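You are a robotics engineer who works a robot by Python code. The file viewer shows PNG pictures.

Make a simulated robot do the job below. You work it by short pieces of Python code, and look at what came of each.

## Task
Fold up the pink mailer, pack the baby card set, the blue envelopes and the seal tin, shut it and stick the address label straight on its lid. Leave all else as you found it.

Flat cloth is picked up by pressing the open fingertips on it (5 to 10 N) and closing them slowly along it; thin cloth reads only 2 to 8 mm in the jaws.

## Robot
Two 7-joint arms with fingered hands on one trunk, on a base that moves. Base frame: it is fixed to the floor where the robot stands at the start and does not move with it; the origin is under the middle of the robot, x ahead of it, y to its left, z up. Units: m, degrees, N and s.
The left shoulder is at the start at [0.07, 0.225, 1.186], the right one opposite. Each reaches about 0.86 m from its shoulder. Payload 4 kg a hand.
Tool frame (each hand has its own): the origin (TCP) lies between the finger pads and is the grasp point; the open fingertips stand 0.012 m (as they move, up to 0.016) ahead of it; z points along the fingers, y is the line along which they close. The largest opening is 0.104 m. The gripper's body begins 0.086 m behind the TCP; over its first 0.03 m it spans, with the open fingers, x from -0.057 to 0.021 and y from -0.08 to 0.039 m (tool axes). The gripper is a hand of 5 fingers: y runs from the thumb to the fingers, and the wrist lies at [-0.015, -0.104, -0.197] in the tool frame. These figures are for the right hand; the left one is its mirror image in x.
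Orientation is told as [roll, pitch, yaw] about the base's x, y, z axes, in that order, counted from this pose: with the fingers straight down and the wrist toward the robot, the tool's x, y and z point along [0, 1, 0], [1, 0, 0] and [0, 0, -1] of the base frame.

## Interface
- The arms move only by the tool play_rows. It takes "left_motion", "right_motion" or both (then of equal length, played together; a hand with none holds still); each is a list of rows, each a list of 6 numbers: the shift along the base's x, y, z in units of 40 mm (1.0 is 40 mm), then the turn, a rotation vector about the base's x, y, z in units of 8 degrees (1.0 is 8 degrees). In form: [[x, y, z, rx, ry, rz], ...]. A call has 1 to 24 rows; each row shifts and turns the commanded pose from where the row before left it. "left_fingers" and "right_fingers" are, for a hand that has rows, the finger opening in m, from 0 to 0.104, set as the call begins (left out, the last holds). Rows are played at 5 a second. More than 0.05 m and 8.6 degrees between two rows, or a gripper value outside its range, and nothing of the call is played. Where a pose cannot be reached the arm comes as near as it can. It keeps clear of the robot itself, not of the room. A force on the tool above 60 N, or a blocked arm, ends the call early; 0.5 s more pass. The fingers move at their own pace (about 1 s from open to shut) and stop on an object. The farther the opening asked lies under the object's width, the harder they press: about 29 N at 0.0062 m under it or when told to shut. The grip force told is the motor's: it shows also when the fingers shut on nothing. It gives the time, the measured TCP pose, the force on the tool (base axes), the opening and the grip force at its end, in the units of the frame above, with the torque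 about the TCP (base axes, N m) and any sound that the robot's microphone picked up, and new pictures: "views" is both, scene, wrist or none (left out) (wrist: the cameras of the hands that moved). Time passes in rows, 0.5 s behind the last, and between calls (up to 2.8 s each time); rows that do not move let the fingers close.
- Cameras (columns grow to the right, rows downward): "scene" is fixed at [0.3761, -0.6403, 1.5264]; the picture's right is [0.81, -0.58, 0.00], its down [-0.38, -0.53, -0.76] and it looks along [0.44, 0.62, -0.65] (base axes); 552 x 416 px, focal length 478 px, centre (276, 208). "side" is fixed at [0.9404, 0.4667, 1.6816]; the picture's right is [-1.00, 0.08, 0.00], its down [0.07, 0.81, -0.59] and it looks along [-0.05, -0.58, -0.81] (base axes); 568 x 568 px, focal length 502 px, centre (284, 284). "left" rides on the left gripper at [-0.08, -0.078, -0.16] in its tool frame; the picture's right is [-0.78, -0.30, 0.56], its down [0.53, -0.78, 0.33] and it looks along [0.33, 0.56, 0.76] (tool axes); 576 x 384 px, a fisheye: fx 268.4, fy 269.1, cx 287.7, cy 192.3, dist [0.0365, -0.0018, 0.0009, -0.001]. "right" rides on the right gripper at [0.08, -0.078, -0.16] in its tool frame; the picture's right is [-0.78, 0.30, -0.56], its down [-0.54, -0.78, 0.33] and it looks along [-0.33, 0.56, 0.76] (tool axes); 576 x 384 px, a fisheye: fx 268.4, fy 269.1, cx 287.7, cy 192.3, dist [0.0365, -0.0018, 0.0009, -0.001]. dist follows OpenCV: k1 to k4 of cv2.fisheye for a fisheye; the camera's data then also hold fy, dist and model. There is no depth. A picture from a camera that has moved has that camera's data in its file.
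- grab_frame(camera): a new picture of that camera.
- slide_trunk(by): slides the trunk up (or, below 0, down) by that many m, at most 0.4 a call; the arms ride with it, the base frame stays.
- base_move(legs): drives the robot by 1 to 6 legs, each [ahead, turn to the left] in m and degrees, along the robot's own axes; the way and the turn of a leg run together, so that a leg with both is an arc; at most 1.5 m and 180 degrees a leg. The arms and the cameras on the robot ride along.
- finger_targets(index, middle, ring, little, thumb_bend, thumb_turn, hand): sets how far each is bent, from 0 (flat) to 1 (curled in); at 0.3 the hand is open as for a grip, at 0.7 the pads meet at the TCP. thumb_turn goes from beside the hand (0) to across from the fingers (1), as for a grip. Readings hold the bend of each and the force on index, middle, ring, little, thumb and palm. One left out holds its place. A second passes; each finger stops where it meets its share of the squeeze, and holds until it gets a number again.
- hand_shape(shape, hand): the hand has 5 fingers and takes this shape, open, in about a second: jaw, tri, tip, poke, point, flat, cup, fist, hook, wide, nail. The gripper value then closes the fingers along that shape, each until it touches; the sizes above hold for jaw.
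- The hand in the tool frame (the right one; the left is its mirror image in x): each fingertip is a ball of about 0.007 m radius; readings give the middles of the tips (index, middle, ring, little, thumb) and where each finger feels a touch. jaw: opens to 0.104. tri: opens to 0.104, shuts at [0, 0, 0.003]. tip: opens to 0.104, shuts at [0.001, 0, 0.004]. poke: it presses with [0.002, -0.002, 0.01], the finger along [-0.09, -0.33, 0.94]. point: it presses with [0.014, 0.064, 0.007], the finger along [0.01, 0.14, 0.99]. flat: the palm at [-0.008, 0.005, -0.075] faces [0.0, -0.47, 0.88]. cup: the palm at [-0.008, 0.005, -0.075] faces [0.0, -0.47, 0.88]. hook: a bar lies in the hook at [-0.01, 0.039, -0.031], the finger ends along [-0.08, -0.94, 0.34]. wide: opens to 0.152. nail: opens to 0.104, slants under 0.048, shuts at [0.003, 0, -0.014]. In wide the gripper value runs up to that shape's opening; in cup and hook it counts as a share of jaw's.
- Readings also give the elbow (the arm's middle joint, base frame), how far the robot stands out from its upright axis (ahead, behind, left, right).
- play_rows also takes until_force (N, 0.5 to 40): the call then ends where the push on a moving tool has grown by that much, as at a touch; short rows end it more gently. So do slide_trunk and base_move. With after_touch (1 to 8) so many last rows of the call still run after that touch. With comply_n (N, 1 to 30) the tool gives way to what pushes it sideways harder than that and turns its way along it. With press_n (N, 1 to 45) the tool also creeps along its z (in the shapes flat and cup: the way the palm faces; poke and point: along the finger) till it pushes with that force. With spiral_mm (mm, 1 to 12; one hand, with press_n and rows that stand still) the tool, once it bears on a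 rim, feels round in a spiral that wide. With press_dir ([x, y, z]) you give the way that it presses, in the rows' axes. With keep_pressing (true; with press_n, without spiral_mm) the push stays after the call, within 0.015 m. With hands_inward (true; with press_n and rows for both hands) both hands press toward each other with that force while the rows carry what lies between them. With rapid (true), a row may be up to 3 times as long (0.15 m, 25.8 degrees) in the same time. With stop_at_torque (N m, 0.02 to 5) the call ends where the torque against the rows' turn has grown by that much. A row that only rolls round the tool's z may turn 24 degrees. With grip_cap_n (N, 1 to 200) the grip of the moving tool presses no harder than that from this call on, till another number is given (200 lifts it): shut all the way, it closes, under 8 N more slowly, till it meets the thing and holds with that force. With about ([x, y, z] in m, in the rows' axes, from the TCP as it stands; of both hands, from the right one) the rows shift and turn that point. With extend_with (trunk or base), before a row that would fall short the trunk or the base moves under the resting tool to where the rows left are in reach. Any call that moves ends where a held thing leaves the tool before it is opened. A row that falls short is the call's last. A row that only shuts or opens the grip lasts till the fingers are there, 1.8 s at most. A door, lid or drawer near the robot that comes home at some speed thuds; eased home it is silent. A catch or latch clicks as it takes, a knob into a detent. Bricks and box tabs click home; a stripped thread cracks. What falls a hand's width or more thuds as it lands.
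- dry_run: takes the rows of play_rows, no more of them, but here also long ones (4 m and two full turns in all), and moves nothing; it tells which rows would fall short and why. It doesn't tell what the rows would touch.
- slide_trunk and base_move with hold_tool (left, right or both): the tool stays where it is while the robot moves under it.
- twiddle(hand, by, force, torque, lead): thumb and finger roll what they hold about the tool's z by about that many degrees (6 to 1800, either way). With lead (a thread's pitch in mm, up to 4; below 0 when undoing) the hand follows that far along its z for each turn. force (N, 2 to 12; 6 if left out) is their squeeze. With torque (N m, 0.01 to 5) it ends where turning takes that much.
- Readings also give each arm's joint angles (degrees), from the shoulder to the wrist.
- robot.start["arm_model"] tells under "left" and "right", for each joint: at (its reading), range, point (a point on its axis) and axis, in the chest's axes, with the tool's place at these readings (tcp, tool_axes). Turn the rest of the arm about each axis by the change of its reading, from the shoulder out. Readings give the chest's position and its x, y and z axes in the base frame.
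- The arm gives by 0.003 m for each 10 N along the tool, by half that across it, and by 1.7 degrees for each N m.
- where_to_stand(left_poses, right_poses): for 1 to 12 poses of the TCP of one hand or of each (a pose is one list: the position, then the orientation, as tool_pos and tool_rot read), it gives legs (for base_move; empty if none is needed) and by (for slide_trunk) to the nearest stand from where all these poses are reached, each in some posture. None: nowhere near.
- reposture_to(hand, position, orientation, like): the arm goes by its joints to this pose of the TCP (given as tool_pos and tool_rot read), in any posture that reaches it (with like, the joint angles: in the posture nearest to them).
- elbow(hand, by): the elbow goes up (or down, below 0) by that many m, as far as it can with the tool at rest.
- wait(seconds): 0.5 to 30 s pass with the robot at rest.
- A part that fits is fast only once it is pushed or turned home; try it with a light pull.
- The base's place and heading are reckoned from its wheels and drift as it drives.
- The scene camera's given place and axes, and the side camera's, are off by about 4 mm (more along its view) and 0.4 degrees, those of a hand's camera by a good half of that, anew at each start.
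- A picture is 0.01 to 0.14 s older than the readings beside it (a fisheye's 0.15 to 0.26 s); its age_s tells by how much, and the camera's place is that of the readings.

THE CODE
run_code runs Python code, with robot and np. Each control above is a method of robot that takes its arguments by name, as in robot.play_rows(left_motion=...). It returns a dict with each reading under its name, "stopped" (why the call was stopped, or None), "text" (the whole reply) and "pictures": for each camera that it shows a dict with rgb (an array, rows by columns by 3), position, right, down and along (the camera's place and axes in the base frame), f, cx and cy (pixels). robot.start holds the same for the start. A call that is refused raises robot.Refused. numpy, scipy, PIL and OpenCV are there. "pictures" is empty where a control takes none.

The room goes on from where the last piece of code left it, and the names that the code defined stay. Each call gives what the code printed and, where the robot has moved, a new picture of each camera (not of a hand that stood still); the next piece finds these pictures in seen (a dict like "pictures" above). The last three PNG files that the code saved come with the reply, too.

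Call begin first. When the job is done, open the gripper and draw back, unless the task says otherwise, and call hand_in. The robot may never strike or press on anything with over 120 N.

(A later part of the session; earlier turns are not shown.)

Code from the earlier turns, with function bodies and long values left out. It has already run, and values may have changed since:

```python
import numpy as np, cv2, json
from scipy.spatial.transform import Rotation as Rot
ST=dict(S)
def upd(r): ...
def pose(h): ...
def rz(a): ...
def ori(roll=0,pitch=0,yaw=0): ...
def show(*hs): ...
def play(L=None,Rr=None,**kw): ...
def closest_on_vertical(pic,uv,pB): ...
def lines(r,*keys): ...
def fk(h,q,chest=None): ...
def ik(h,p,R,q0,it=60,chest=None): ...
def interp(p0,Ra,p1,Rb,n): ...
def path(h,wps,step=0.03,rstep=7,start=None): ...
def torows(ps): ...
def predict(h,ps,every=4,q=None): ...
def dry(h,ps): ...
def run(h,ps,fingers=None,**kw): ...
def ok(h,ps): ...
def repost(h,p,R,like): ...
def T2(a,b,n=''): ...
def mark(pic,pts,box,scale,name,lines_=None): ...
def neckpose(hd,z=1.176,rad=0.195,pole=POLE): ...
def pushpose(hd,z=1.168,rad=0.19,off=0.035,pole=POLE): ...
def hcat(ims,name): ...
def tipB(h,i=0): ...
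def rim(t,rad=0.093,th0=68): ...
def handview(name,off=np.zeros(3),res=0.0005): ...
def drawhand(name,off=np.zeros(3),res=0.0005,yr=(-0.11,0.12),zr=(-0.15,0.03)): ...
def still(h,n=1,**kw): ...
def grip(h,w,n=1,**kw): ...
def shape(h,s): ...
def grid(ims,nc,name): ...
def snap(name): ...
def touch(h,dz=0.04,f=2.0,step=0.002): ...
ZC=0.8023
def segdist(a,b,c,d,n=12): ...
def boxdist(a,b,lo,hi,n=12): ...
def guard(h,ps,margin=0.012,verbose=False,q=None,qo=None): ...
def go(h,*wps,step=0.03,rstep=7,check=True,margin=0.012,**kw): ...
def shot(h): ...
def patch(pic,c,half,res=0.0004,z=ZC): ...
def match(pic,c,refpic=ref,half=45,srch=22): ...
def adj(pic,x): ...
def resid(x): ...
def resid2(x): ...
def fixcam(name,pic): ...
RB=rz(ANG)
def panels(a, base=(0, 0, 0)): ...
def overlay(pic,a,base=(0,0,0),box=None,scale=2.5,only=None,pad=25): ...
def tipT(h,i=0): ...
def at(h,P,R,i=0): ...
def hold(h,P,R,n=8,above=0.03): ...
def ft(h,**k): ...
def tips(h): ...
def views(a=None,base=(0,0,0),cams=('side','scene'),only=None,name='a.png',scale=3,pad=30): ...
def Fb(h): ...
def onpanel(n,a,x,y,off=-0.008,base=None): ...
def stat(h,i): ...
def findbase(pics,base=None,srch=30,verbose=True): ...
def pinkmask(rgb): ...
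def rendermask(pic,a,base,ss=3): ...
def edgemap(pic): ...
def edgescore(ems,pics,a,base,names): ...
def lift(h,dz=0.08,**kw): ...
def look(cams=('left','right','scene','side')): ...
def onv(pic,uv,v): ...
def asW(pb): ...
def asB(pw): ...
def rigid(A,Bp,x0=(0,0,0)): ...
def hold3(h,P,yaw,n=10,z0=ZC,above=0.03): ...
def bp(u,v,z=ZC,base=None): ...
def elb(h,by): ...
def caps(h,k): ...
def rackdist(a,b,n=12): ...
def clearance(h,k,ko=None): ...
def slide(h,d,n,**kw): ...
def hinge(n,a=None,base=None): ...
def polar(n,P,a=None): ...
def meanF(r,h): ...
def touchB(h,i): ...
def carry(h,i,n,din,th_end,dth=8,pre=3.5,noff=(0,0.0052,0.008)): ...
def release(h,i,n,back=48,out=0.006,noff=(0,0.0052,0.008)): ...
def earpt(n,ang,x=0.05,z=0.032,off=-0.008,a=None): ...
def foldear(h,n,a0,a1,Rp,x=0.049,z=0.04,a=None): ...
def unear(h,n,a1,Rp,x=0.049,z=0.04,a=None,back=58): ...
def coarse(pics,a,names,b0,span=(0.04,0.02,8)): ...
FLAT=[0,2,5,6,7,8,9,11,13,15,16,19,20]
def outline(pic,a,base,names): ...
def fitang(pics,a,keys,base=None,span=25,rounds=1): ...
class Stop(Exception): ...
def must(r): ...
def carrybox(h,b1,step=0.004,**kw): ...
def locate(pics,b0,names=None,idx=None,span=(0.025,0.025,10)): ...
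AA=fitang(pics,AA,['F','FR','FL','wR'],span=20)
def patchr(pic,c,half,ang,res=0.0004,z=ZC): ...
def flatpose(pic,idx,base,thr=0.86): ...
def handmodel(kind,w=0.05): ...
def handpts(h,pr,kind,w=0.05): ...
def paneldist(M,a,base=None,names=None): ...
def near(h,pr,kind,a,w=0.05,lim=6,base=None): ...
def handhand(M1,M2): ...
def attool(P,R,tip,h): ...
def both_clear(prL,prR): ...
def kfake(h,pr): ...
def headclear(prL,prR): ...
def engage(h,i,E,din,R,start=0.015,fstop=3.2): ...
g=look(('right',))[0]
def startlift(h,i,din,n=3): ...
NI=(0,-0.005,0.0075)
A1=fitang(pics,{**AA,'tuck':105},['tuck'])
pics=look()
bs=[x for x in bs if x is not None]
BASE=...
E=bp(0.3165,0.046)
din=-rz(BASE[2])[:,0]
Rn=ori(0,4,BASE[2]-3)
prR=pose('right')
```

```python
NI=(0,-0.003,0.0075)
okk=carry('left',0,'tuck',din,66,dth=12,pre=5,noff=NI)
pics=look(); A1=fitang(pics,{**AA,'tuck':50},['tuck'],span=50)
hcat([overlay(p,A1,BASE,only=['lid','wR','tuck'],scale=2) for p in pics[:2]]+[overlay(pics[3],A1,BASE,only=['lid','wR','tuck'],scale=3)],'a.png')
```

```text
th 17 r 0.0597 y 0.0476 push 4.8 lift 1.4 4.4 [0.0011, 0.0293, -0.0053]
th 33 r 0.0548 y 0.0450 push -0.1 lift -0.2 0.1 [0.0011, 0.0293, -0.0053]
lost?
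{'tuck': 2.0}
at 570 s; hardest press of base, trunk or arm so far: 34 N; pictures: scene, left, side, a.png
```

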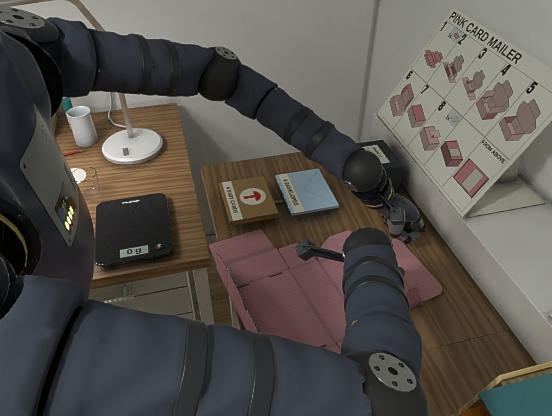

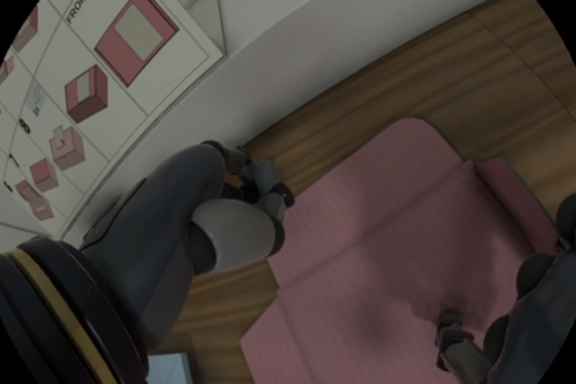

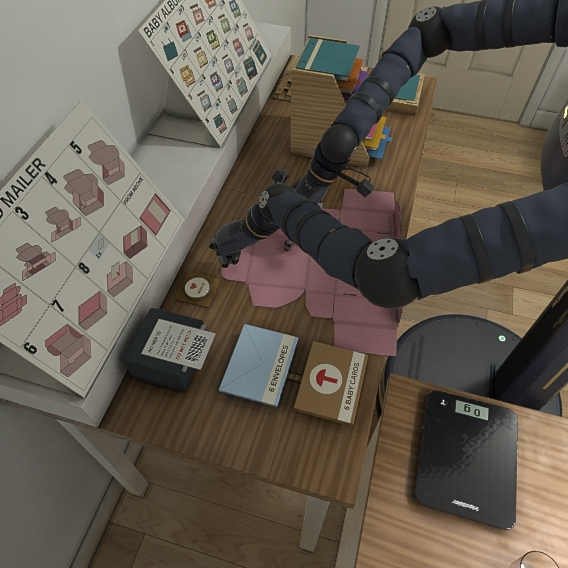

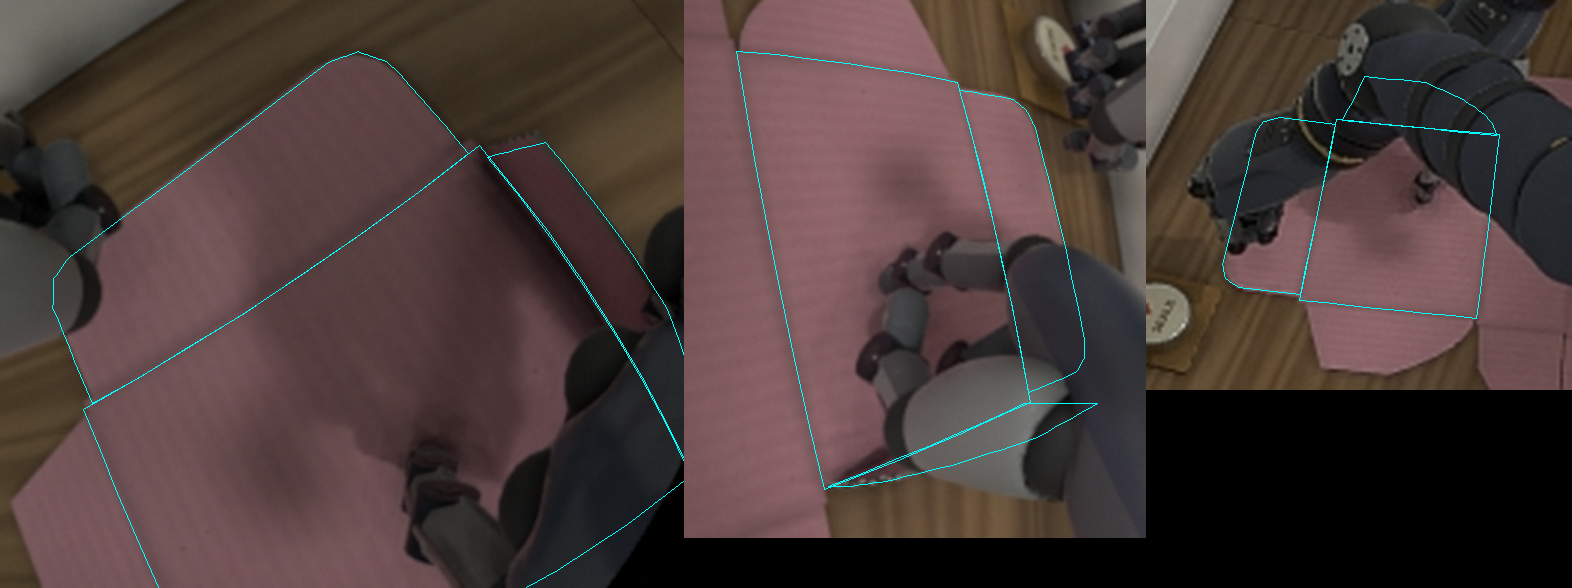

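```python
lift('left',0.02)
pics=look(); bs=[flatpose(p,FLAT,BASE) for p in pics]; bs=[x for x in bs if x is not None]
if bs: BASE=tuple(np.median(bs,0))
E=bp(0.3165,0.046); din=-rz(BASE[2])[:,0]; Rn=ori(0,7,BASE[2]-10)
print(engage('left',0,E,din,Rn,start=0.016,fstop=2.5))
ok1=startlift('left',0,din,2)
```

```text
[-0.0416, 0.0065, 9.2545] 3 0.45
   [-0.0433, 0.006, 9.4588] 5 0.7
   [-0.0425, 0.0068, 9.4277] 4 1.3
   [-0.0426, 0.006, 9.4665] 9 0.69
left [0.2789 0.1066 0.8083] [-0.4  0.1  3.8] [2.9, 0.1, 0.0, 0.0, 0.1, 0.0]
[-0.001, 0.0257, -0.0148] [[-0.0053, 0.0263, -0.0069], None, None, None, None]
0 gap 0.0149 z 0.8069 along -0.6 3.1 [-0.001, 0.0257, -0.0148] [-0.0049, 0.0288, -0.0081]
1 gap 0.0130 z 0.8066 along -1.0 3.5 [-0.0009, 0.0273, -0.0137] [-0.0058, 0.027, -0.0071]
2 gap 0.0115 z 0.8066 along -0.9 3.6 [-0.0009, 0.0273, -0.0137] [-0.005, 0.0261, -0.0073]
3 gap 0.0092 z 0.8050 along -0.9 3.8 [-0.0009, 0.0273, -0.0137] [-0.0053, 0.0263, -0.0066]
4 gap 0.0071 z 0.8054 along -1.8 3.1 [-0.0009, 0.0273, -0.0137] [-0.0047, 0.0248, -0.0068]
5 gap 0.0072 z 0.8075 along -2.3 3.7 [-0.0012, 0.0283, -0.0142] [-0.0039, 0.024, -0.0083]
6 gap 0.0065 z 0.8064 along -3.1 4.8 [-0.0005, 0.0292, -0.0137] [-0.0032, 0.0255, -0.0076]
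True
0 z 0.8075 [2.7 0.8 0.4] along -2.8 3.2 [-0.0035, 0.0272, -0.0075]
1 z 0.8094 [ 3.7 -0.2  0.2] along -3.6 4.1 [-0.0031, 0.0279, -0.0049]
at 587 s; hardest press of base, trunk or arm so far: 34 N; pictures: scene, right, left, side
```

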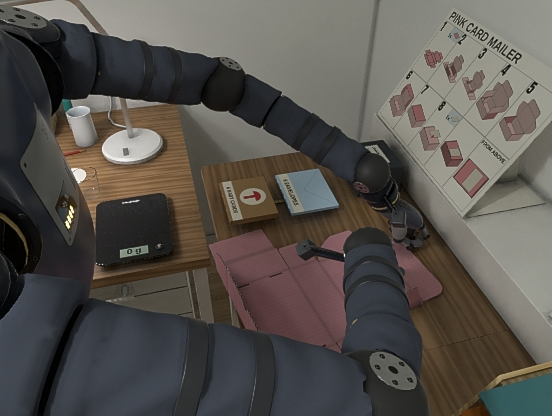

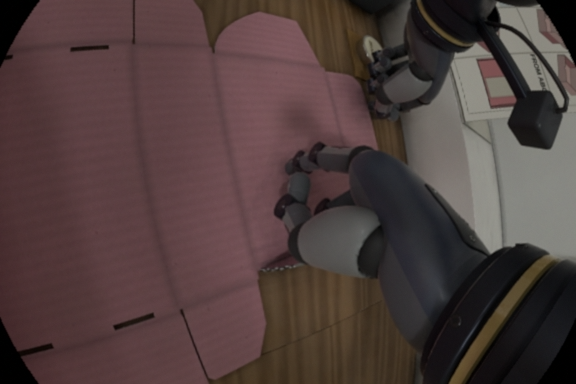

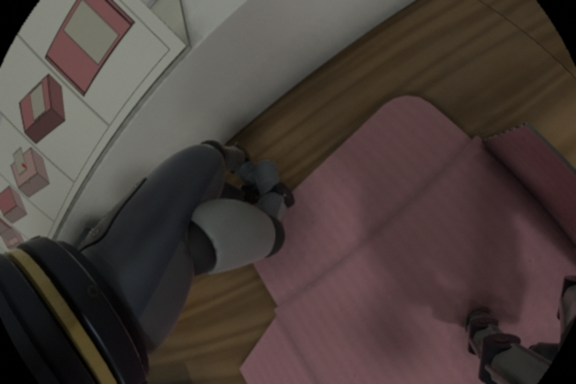

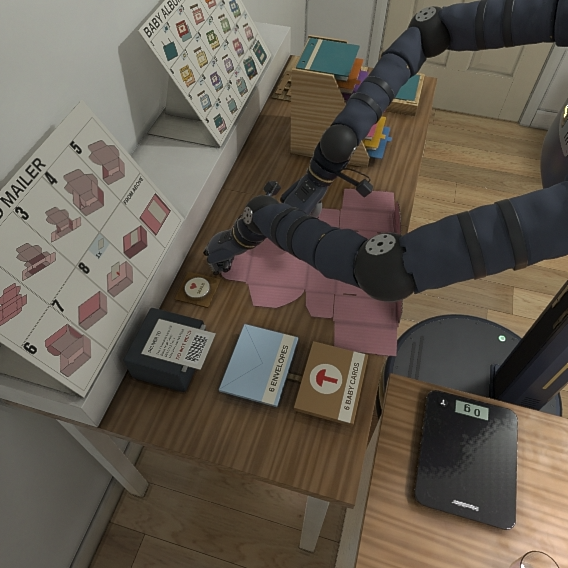

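```python
r=still('right',6,press_n=17,press_dir=[0,0,-1],keep_pressing=True); stat('right',0)
r=still('left',6,press_n=7,press_dir=[float(x) for x in RB@din]); stat('left',0); print(ST['left_fingertips'][0],ST['left_touch'][0])
okk=carry('left',0,'tuck',din,68,dth=11,pre=7.5,noff=NI)
pics=look(); A1=fitang(pics,{**AA,'tuck':50},['tuck'],span=50)
hcat([overlay(p,A1,BASE,only=['lid','wR','tuck'],scale=2) for p in pics[:2]]+[overlay(pics[3],A1,BASE,only=['lid','wR','tuck'],scale=3)],'a.png')
```

```text
right [0.1359 0.0225 0.8082] [-2.7 -2.2 16.5] [16.0, 0.1, 0.0, 0.0, 0.1, 0.1]
left [0.2675 0.1037 0.8111] [ 5.8 -0.   0.5] [5.8, 0.1, 0.0, 0.0, 0.0, 0.1]
[-0.0001, 0.0321, -0.0131] [-0.0027, 0.0307, -0.0066]
th 15 r 0.0602 y 0.0455 push 5.7 lift 1.5 7.0 [-0.0015, 0.0313, -0.005]
th 25 r 0.0605 y 0.0456 push 7.0 lift 2.4 6.8 [0.0003, 0.0322, -0.0066]
th 37 r 0.0605 y 0.0453 push 6.4 lift 1.4 8.1 [0.0009, 0.0288, -0.0084]
th 51 r 0.0590 y 0.0452 push 6.2 lift 1.5 8.2 [0.0007, 0.028, -0.009]
th 64 r 0.0572 y 0.0465 push 6.5 lift 1.1 8.5 [-0.0022, 0.0273, -0.0077]
th 70 r 0.0576 y 0.0459 push 6.7 lift 0.6 7.4 [-0.0028, 0.0246, -0.0087]
{'tuck': 75.0}
at 599 s; hardest press of base, trunk or arm so far: 34 N; pictures: scene, left, side, a.png
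```

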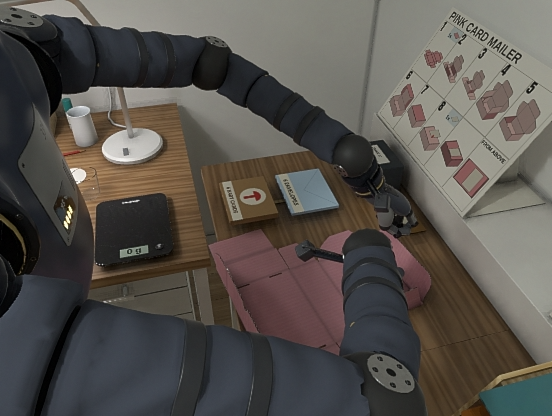

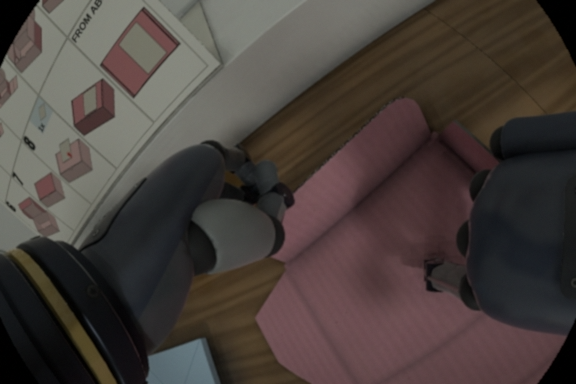

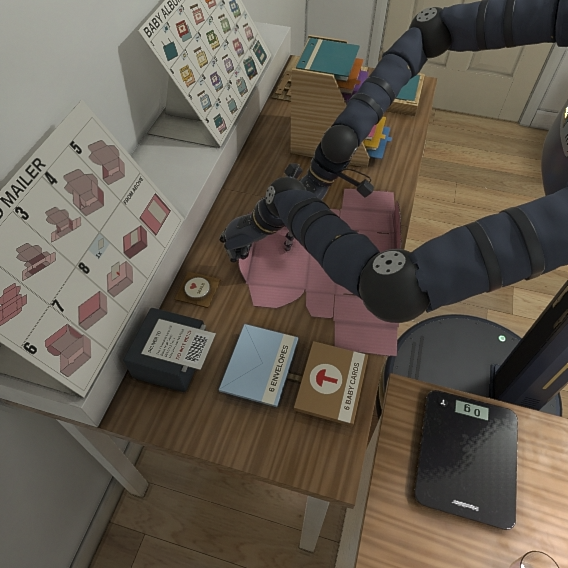

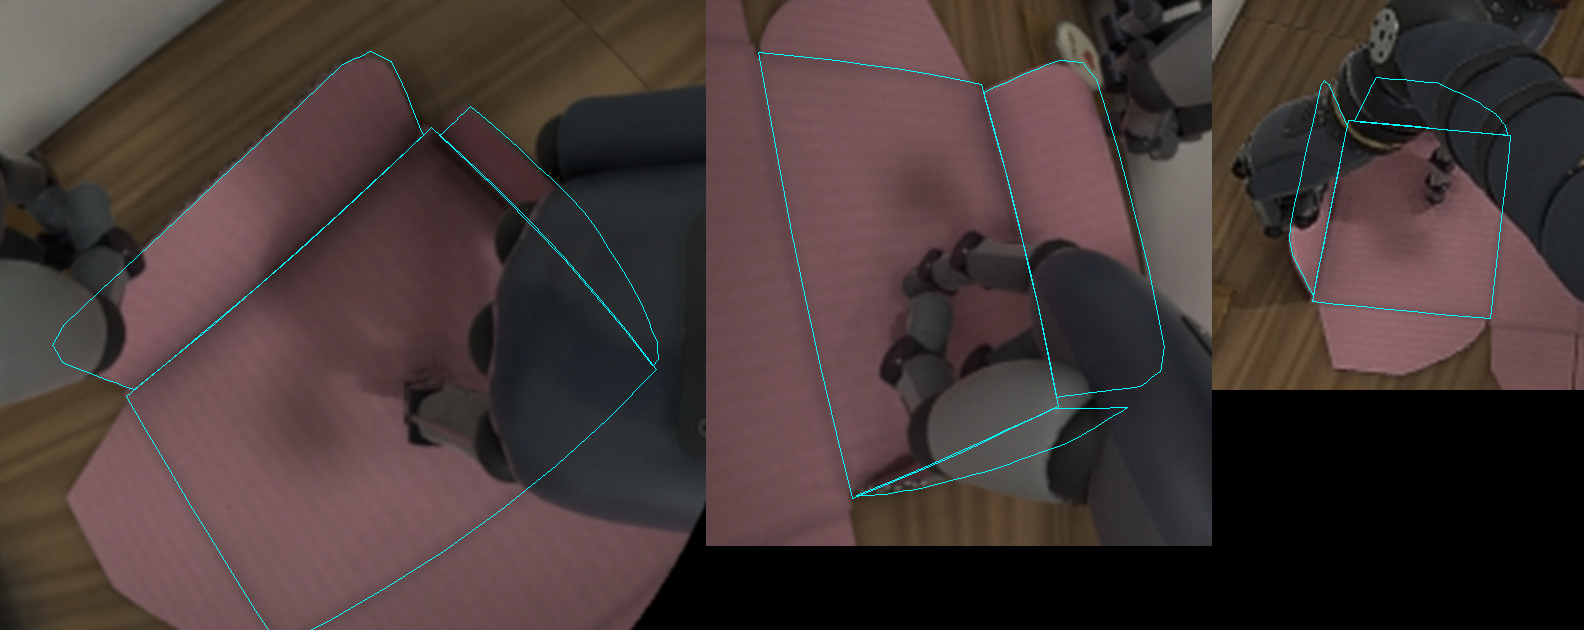

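```python
okk=carry('left',0,'tuck',din,104,dth=11,pre=5,noff=NI); print(headclear(pose('left'),pose('right')))
pics=look(); A1=fitang(pics,{**AA,'tuck':108},['tuck'],span=20)
hcat([overlay(p,A1,BASE,only=['lid','wR','tuck'],scale=2) for p in pics[:2]],'a.png')
def release(h,i,n,back=48,out=0.006,noff=(0,0.0052,0.008)):
    t,Rm=hinge(n); ax=-Rm[:,1]; p,R=pose(h); C=tipB(h,i)+R@np.array(noff); rad=(C-t)-((C-t)@ax)*ax; rad/=np.linalg.norm(rad)
    w=[(p+t+Rot.from_rotvec(-ax*np.radians(d)).apply(C+rad*out*min(1,d/40)-t)-C,R) for d in np.arange(8,back+1,8)]
    return go(h,*w,step=0.006,margin=0.0)
release('left',0,'tuck',back=48,noff=NI); stat('left',0)
lift('left',0.05); go('left',([0.12,0.2,0.97],ori(0,0,-30)))
pics=look(); AA=fitang(pics,{**AA,'tuck':68},['tuck','wR'],span=20)
hcat([overlay(p,AA,BASE,only=['lid','wR','tuck'],scale=2) for p in pics[:2]]+[overlay(pics[3],AA,BASE,only=['lid','wR','tuck'],scale=3)],'b.png')
```

```text
th 83 r 0.0543 y 0.0464 push 3.5 lift 1.1 2.9 [-0.0021, 0.0233, -0.0117]
th 95 r 0.0478 y 0.0463 push 1.4 lift 1.4 1.6 [-0.0028, 0.0229, -0.0095]
lost?
0.025531207179907554
{'tuck': 100.0}
left [0.2421 0.1004 0.8493] [ 0.4  0.3 -0.1] [0.1, 0.0, 0.0, 0.0, 0.0, 0.0]
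{'tuck': 67.0, 'wR': 96.0}
at 609 s; hardest press of base, trunk or arm so far: 34 N; pictures: scene, right, left, side, a.png, b.png
```

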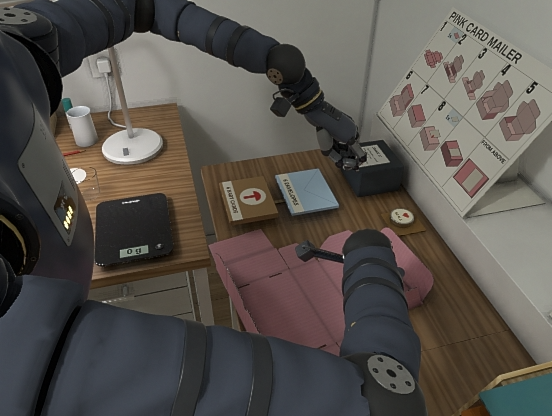

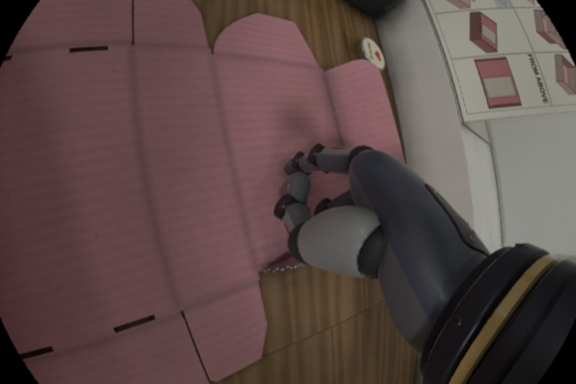

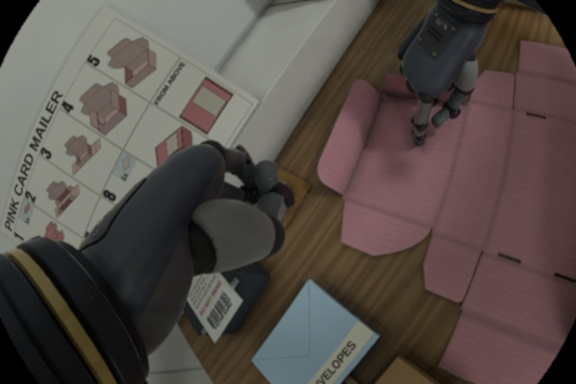

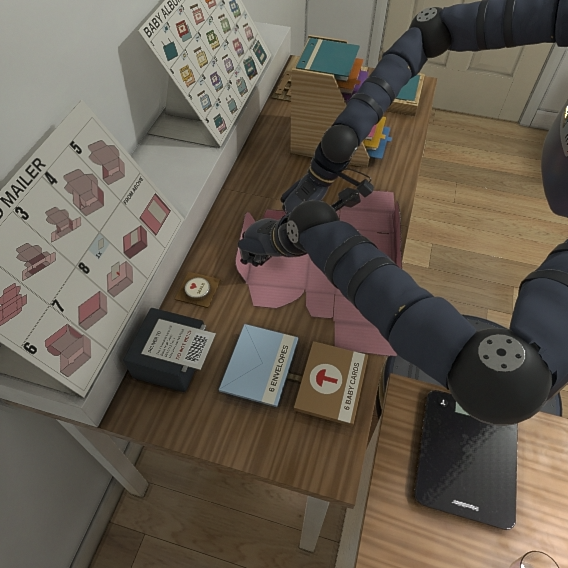

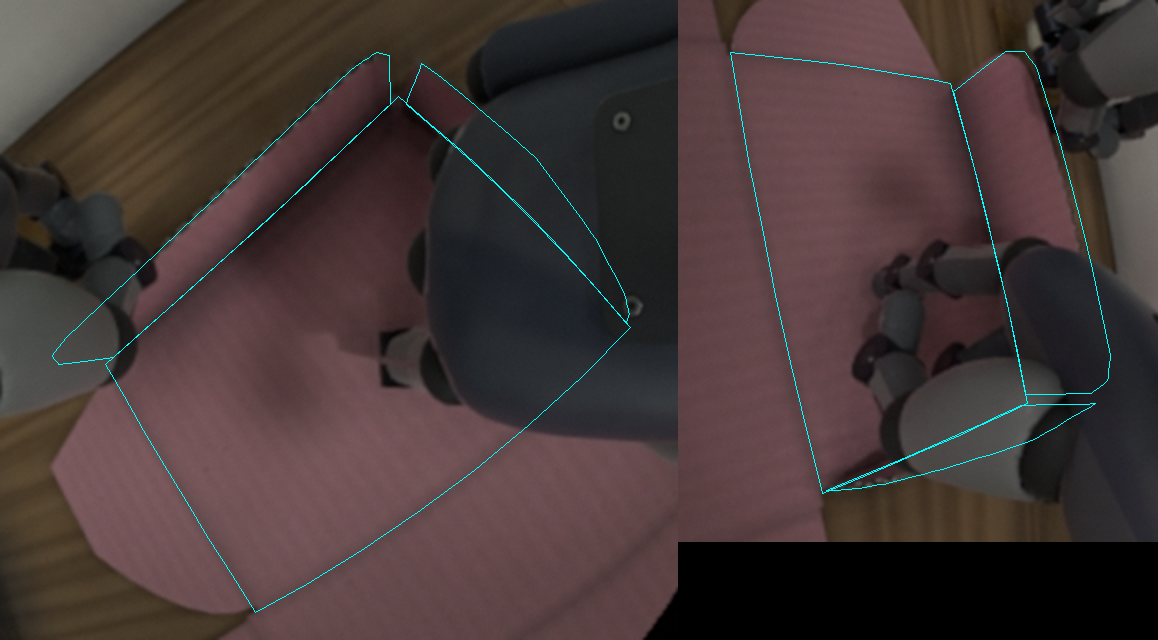

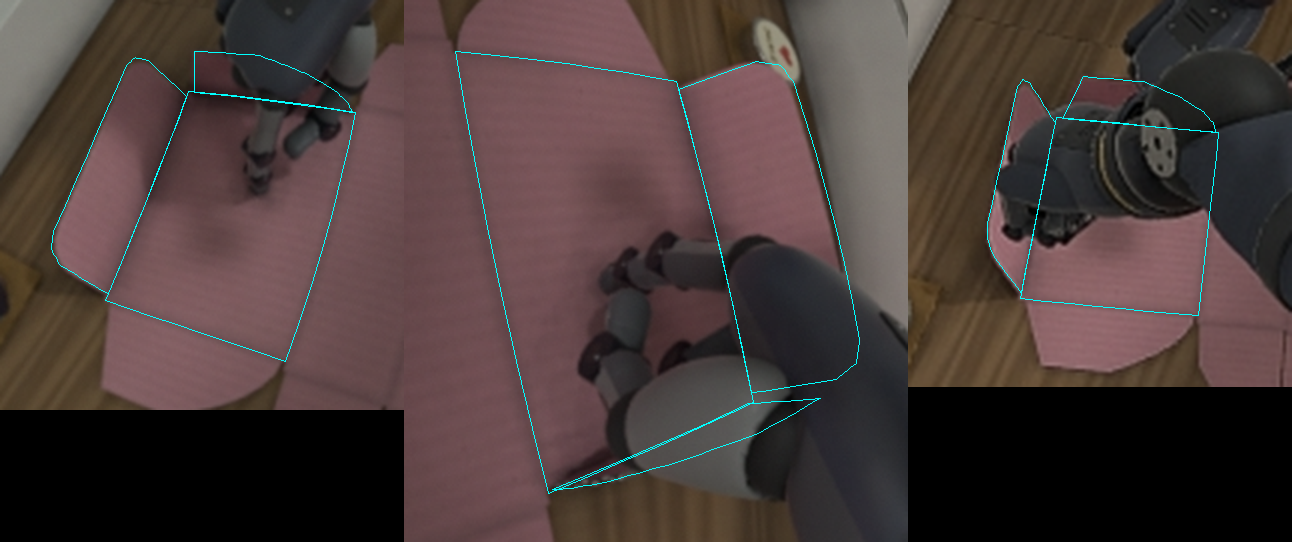

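```python
bs=[flatpose(p,[0,2,5,6,7,8,9,11,15,16],BASE) for p in pics]; bs=[x for x in bs if x is not None]
if bs: BASE=tuple(np.median(bs,0))
AA['tuck']=66
for PR,o in(((0.178,-0.017),(-8,12,45)),((0.17,-0.045),(-8,12,15)),((0.175,-0.04),(-12,8,25))):
    prR=attool(bp(*PR,ZC+0.007),ori(o[0],o[1],o[2]+BASE[2]),(13,62,0),'right'); print(PR,near('right',prR,'point',AA))
    for th in(0,90,133):
        C=onpanel('wL',{**AA,'wL':th},0.047,-0.044,0); Rn=ori(0,0,BASE[2]-62)
        prL=attool(C-Rn@np.array([0,0.0052,0.008]),Rn,(1,-28,-15),'left')
        print('  ',th,round(headclear(prL,prR),3),handhand(handpts('left',prL,'thook'),handpts('right',prR,'point')),near('left',prL,'thook',{**AA,'wL':th}))
```

```text
[-0.0435, 0.0056, 9.7128] 7 0.76
   [-0.0438, 0.005, 9.6625] 3 0.67
   [-0.0417, 0.0062, 10.2445] 3 0.4
   [-0.0425, 0.0055, 9.6888] 4 0.77
(0.178, -0.017) {'lid': (np.float64(-0.5), 'I3.0'), 'wR': (np.float64(5.0), 'R2.0')}
   0 0.087 86 {'wL': (np.float64(0.7), 'T3.0')}
   90 0.044 47 {'wL': (np.float64(0.3), 'T3.0')}
   133 0.014 18 {'wL': (np.float64(0.8), 'T3.0')}
(0.17, -0.045) {'lid': (np.float64(-0.5), 'I3.0'), 'wR': (np.float64(5.6), 'R1.0')}
   0 0.087 114 {'wL': (np.float64(0.7), 'T3.0')}
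   90 0.037 72 {'wL': (np.float64(0.3), 'T3.0')}
   133 0.009 43 {'wL': (np.float64(0.8), 'T3.0')}
(0.175, -0.04) {'lid': (np.float64(-0.5), 'I3.0'), 'wR': (np.float64(3.7), 'R1.0')}
   0 0.104 108 {'wL': (np.float64(0.7), 'T3.0')}
   90 0.063 68 {'wL': (np.float64(0.3), 'T3.0')}
   133 0.034 38 {'wL': (np.float64(0.8), 'T3.0')}
at 609 s; hardest press of base, trunk or arm so far: 34 N; pictures: none, as the robot has not moved
```

```python
def thook(h):
    shape(h,'nail'); grip(h,0.04,8,grip_cap_n=200); ft(h,index=0.95); upd(robot.wait(seconds=1.5)); tips(h)
thook('left')
Rn=ori(0,0,BASE[2]-61); din=Rn[:,1]; E=bp(0.129+0.046,0.0875+0.048)
NT=(0,0.0052,0.008)
if engage('left',4,E,din,Rn,fstop=3.2) and startlift('left',4,din):
    okk=carry('left',4,'wL',din,64,dth=10,pre=5,noff=NT)
    if okk: okk=carry('left',4,'wL',din,100,dth=10,pre=3,noff=NT)
print(polar('wL',tipB('left',4)+Rn@np.array(NT)))
pics=look(); A1=fitang(pics,{**AA,'wL':90},['wL'],span=40)
hcat([overlay(p,A1,BASE,only=['lid','wL','tuck'],scale=2) for p in pics[:2]],'a.png')
```

```text
left [0.95, 0.93, 0.95, 0.96, 0.43, 1.0] [[-5, -12, -49], [9, -4, -47], [25, -7, -55], [36, -8, -62], [-1, -28, -15]]
left [0.0973 0.1802 0.8085] [-0.2  1.6  4.5] [0.0, 0.0, 0.1, 0.0, 3.7, 0.0]
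[-0.0011, -0.0278, -0.0148] [None, None, None, None, [0.0004, -0.0279, -0.0074]]
0 gap 0.0139 z 0.8074 along -1.2 3.8 [-0.0019, -0.0281, -0.0153] [0.0001, -0.0273, -0.0066]
1 gap 0.0097 z 0.8069 along -1.0 2.0 [-0.0019, -0.0281, -0.0153] [-0.0008, -0.0281, -0.0074]
2 gap 0.0090 z 0.8072 along -0.9 2.1 [-0.0019, -0.0281, -0.0153] [-0.0007, -0.0282, -0.0072]
3 gap 0.0083 z 0.8089 along -1.3 2.8 [-0.0019, -0.0281, -0.0153] [-0.0006, -0.0272, -0.0065]
4 gap 0.0072 z 0.8080 along -3.2 6.0 [-0.0022, -0.0285, -0.0147] [-0.0009, -0.0253, -0.0077]
0 z 0.8099 [-1.6  2.8 -0.1] along -3.2 3.8 [-0.0014, -0.0236, -0.0086]
1 z 0.8121 [-1.2  2.9 -0.3] along -3.0 4.7 [-0.0011, -0.0242, -0.0079]
2 z 0.8146 [-1.9  2.8 -0.4] along -3.3 4.7 [-0.0009, -0.0242, -0.0074]
th 15 r 0.0487 y -0.0455 push 4.3 lift 0.9 4.6 [-0.0019, -0.0237, -0.0069]
th 26 r 0.0474 y -0.0443 push 4.0 lift 1.0 4.6 [-0.0017, -0.0253, -0.0069]
th 36 r 0.0476 y -0.0448 push 4.1 lift 0.9 3.9 [-0.003, -0.0246, -0.0067]
th 50 r 0.0483 y -0.0462 push 4.0 lift 1.0 3.6 [-0.0044, -0.0239, -0.0069]
th 61 r 0.0473 y -0.0467 push 2.7 lift 1.3 2.9 [-0.0055, -0.0241, -0.0079]
th 63 r 0.0454 y -0.0481 push 1.7 lift 1.1 2.0 [-0.0042, -0.0229, -0.0112]
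th 72 r 0.0433 y -0.0506 push 1.1 lift 0.5 1.2 [-0.0038, -0.0221, -0.0141]
th 83 r 0.0418 y -0.0512 push 0.8 lift 1.3 0.9 [-0.0056, -0.0229, -0.0111]
th 96 r 0.0373 y -0.0535 push 0.5 lift 1.3 0.9 [-0.0071, -0.0223, -0.008]
th 100 r 0.0336 y -0.0555 push 0.2 lift 1.2 1.1 [-0.0075, -0.0227, -0.0079]
(np.float64(99.77291887309065), np.float64(0.033639627109943476), np.float64(-0.05546761048560806))
{'wL': 107.0}
at 646 s; hardest press of base, trunk or arm so far: 34 N; pictures: scene, right, left, side, a.png
```

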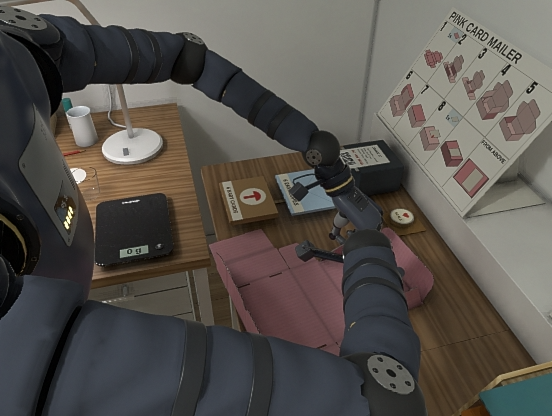

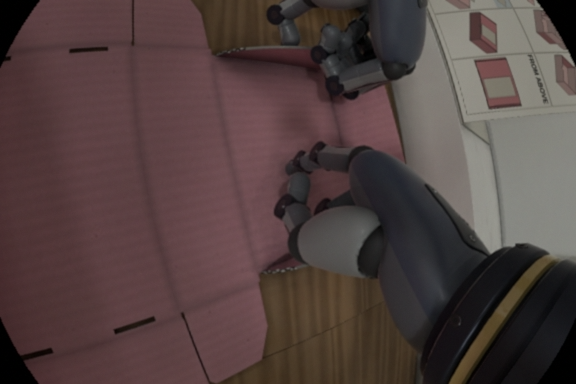

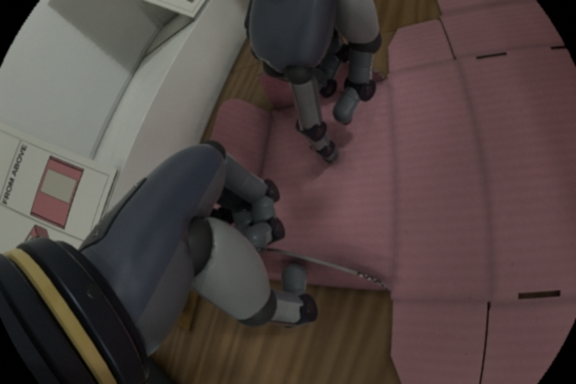

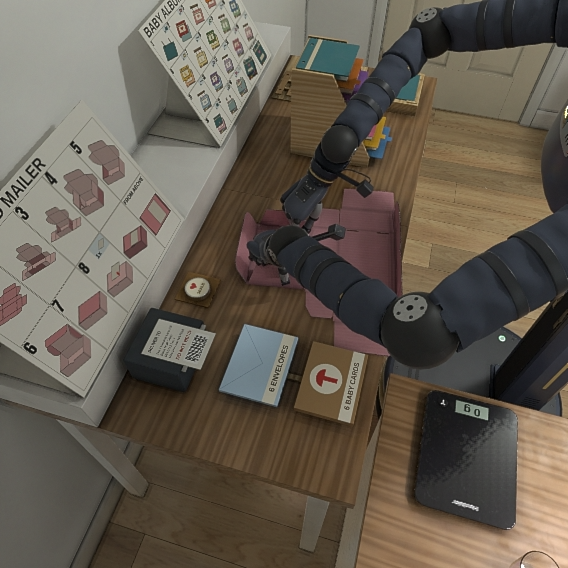

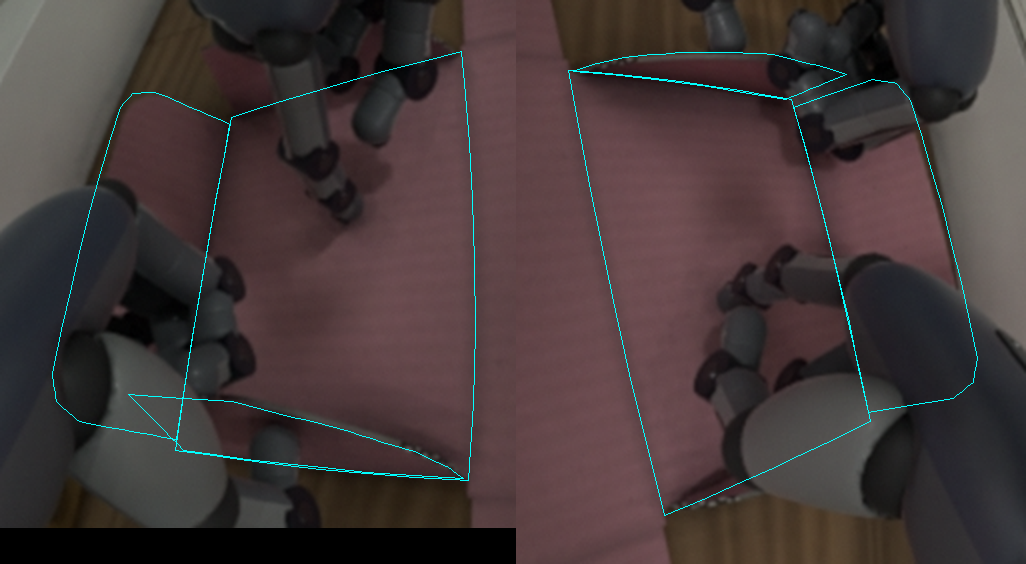

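```python
def turnabout(h,i,n,d,dr=0.0,noff=(0,0,0),a=None,**kw):
    t,Rm=hinge(n,a); ax=-Rm[:,1]; p,R=pose(h); C=tipB(h,i)+R@np.array(noff); rad=(C-t)-((C-t)@ax)*ax; rad/=np.linalg.norm(rad)
    m=int(np.ceil(abs(d)/6)); w=[(p+t+Rot.from_rotvec(ax*np.radians(d*j/m)).apply(C+rad*dr*j/m-t)-C,R) for j in range(1,m+1)]
    return go(h,*w,step=0.004,margin=0.0,**kw)
must(turnabout('left',4,'wL',24,dr=0.005,noff=NT,until_force=4)); stat('left',4)
pics=look(); A1=fitang(pics,{**AA,'wL':130},['wL'],span=15)
hcat([overlay(p,A1,BASE,only=['lid','wL','tuck'],scale=2) for p in pics[:2]],'a.png')
for _ in range(3): turnabout('left',4,'wL',-18,dr=0.003,noff=NT)
stat('left',4); lift('left',0.07); go('left',([0.08,0.2,0.97],ori(0,0,-35)))
pics=look(); AA=fitang(pics,{**AA,'wL':90},['wL','tuck','wR'],span=15)
hcat([overlay(p,AA,BASE,only=['lid','wR','wL','tuck'],scale=2) for p in pics[:2]]+[overlay(pics[3],AA,BASE,only=['lid','wR','wL','tuck'],scale=3)],'b.png')
```

```text
left [0.1253 0.1061 0.8416] [-0.2  1.  -0.5] [0.1, 0.1, 0.1, 0.1, 1.0, 0.0]
{'wL': 131.0}
left [0.1185 0.1415 0.8537] [ 0.2 -0.  -0.4] [0.0, 0.1, 0.0, 0.1, 0.0, 0.0]
{'wL': 87.0, 'tuck': 67.0, 'wR': 96.0}
at 656 s; hardest press of base, trunk or arm so far: 34 N; pictures: scene, left, side, a.png, b.png
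```

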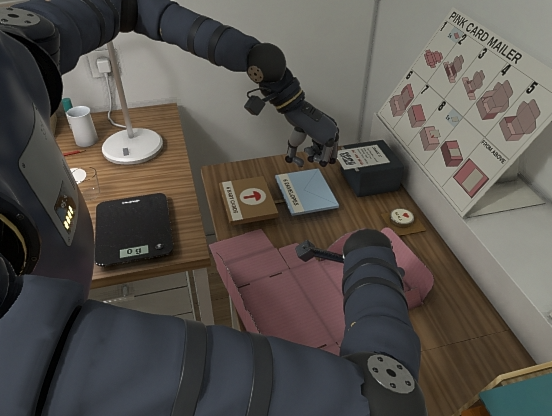

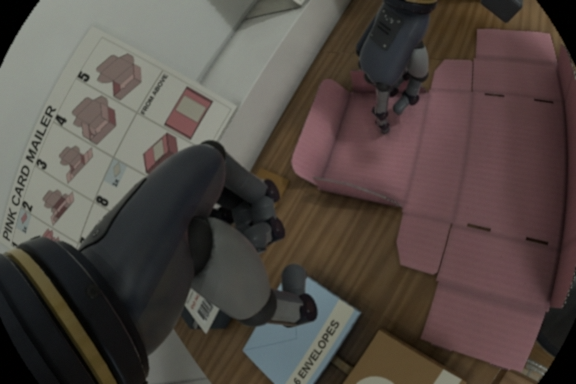

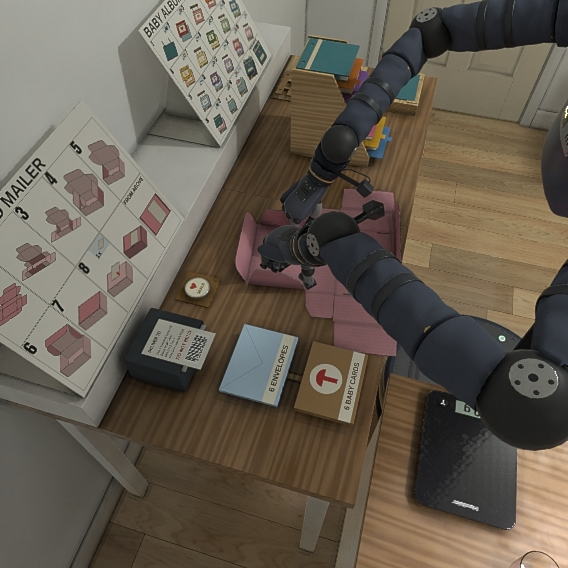

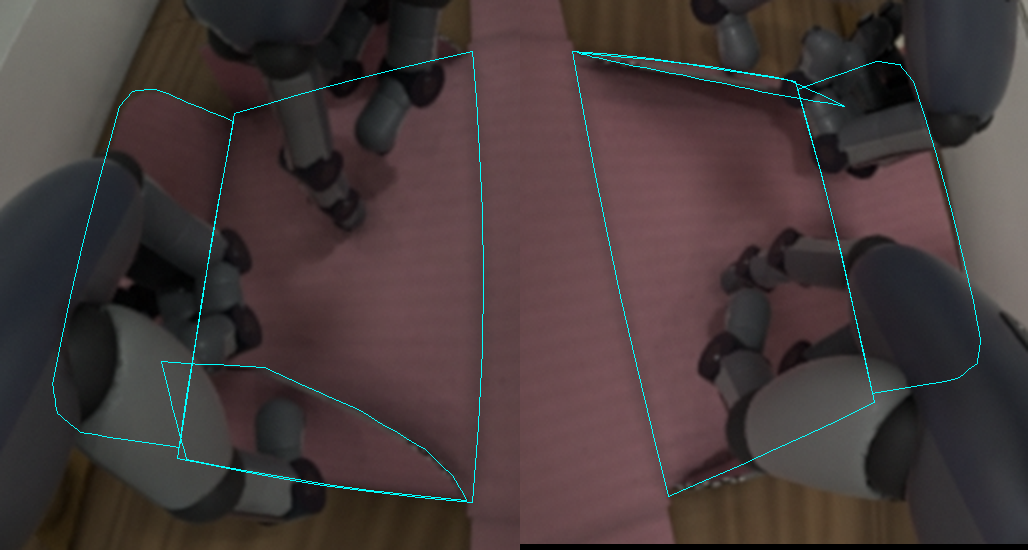

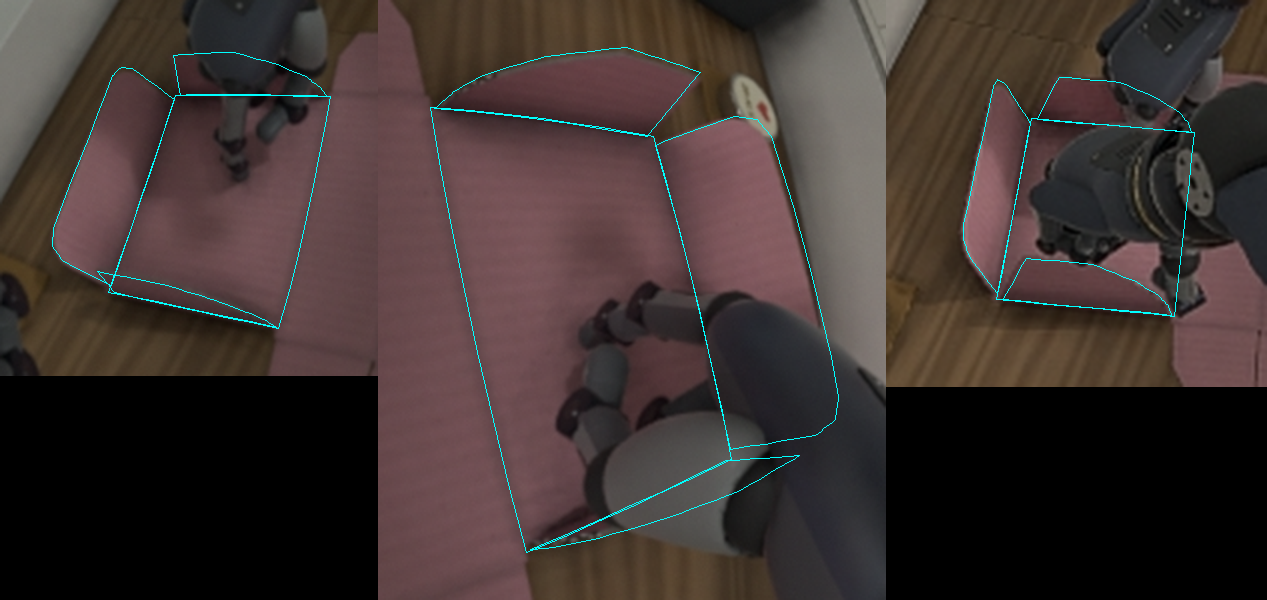

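```python
go('left',at('left',[0.1185,0.1435,0.885],Rn,4)); must(go('left',at('left',[0.1185,0.1435,0.852],Rn,4),step=0.008,until_force=3))
t,Rm=hinge('wL'); ax=-Rm[:,1]; C=np.array([0.1253,0.1061,0.8416])
must(go('left',*[at('left',t+Rot.from_rotvec(ax*np.radians(d)).apply(C-t),Rn,4) for d in(-40,-30,-20,-10,0,6.5)],step=0.004,until_force=4,margin=0)); stat('left',4)
pics=look(); A1=fitang(pics,{**AA,'wL':135},['wL'],span=15)
for _ in range(3): turnabout('left',4,'wL',-18,dr=0.003,noff=NT)
lift('left',0.07); go('left',([0.04,0.22,0.97],ori(0,0,-35)))
lift('right',0.12); go('right',([0.04,-0.15,0.98],ori(0,0,30)))
pics=look(); bs=[flatpose(p,[0,2,5,6,7,8,15,16],BASE) for p in pics]; BASE=tuple(np.median([x for x in bs if x is not None],0))
AA=fitang(pics,{**AA,'wL':92},['wL','tuck','wR','F','FL','FR'],span=15)
hcat([overlay(p,AA,BASE,scale=2) for p in pics[:2]],'b.png')
```

```text
left [0.1262 0.1026 0.8386] [-0.   0.5  0.9] [0.0, 0.0, 0.0, 0.0, 1.1, 0.0]
{'wL': 136.0}
   [-0.0444, 0.0049, 8.9968] 5 0.62
   [-0.0434, 0.0049, 8.6185] 5 0.18
   [-0.0443, 0.0045, 8.8288] 4 0.61
{'wL': 97.0, 'tuck': 67.0, 'wR': 95.0, 'F': 93.0, 'FL': 7.0, 'FR': 5.0}
at 676 s; hardest press of base, trunk or arm so far: 34 N; pictures: scene, right, left, side, b.png
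```

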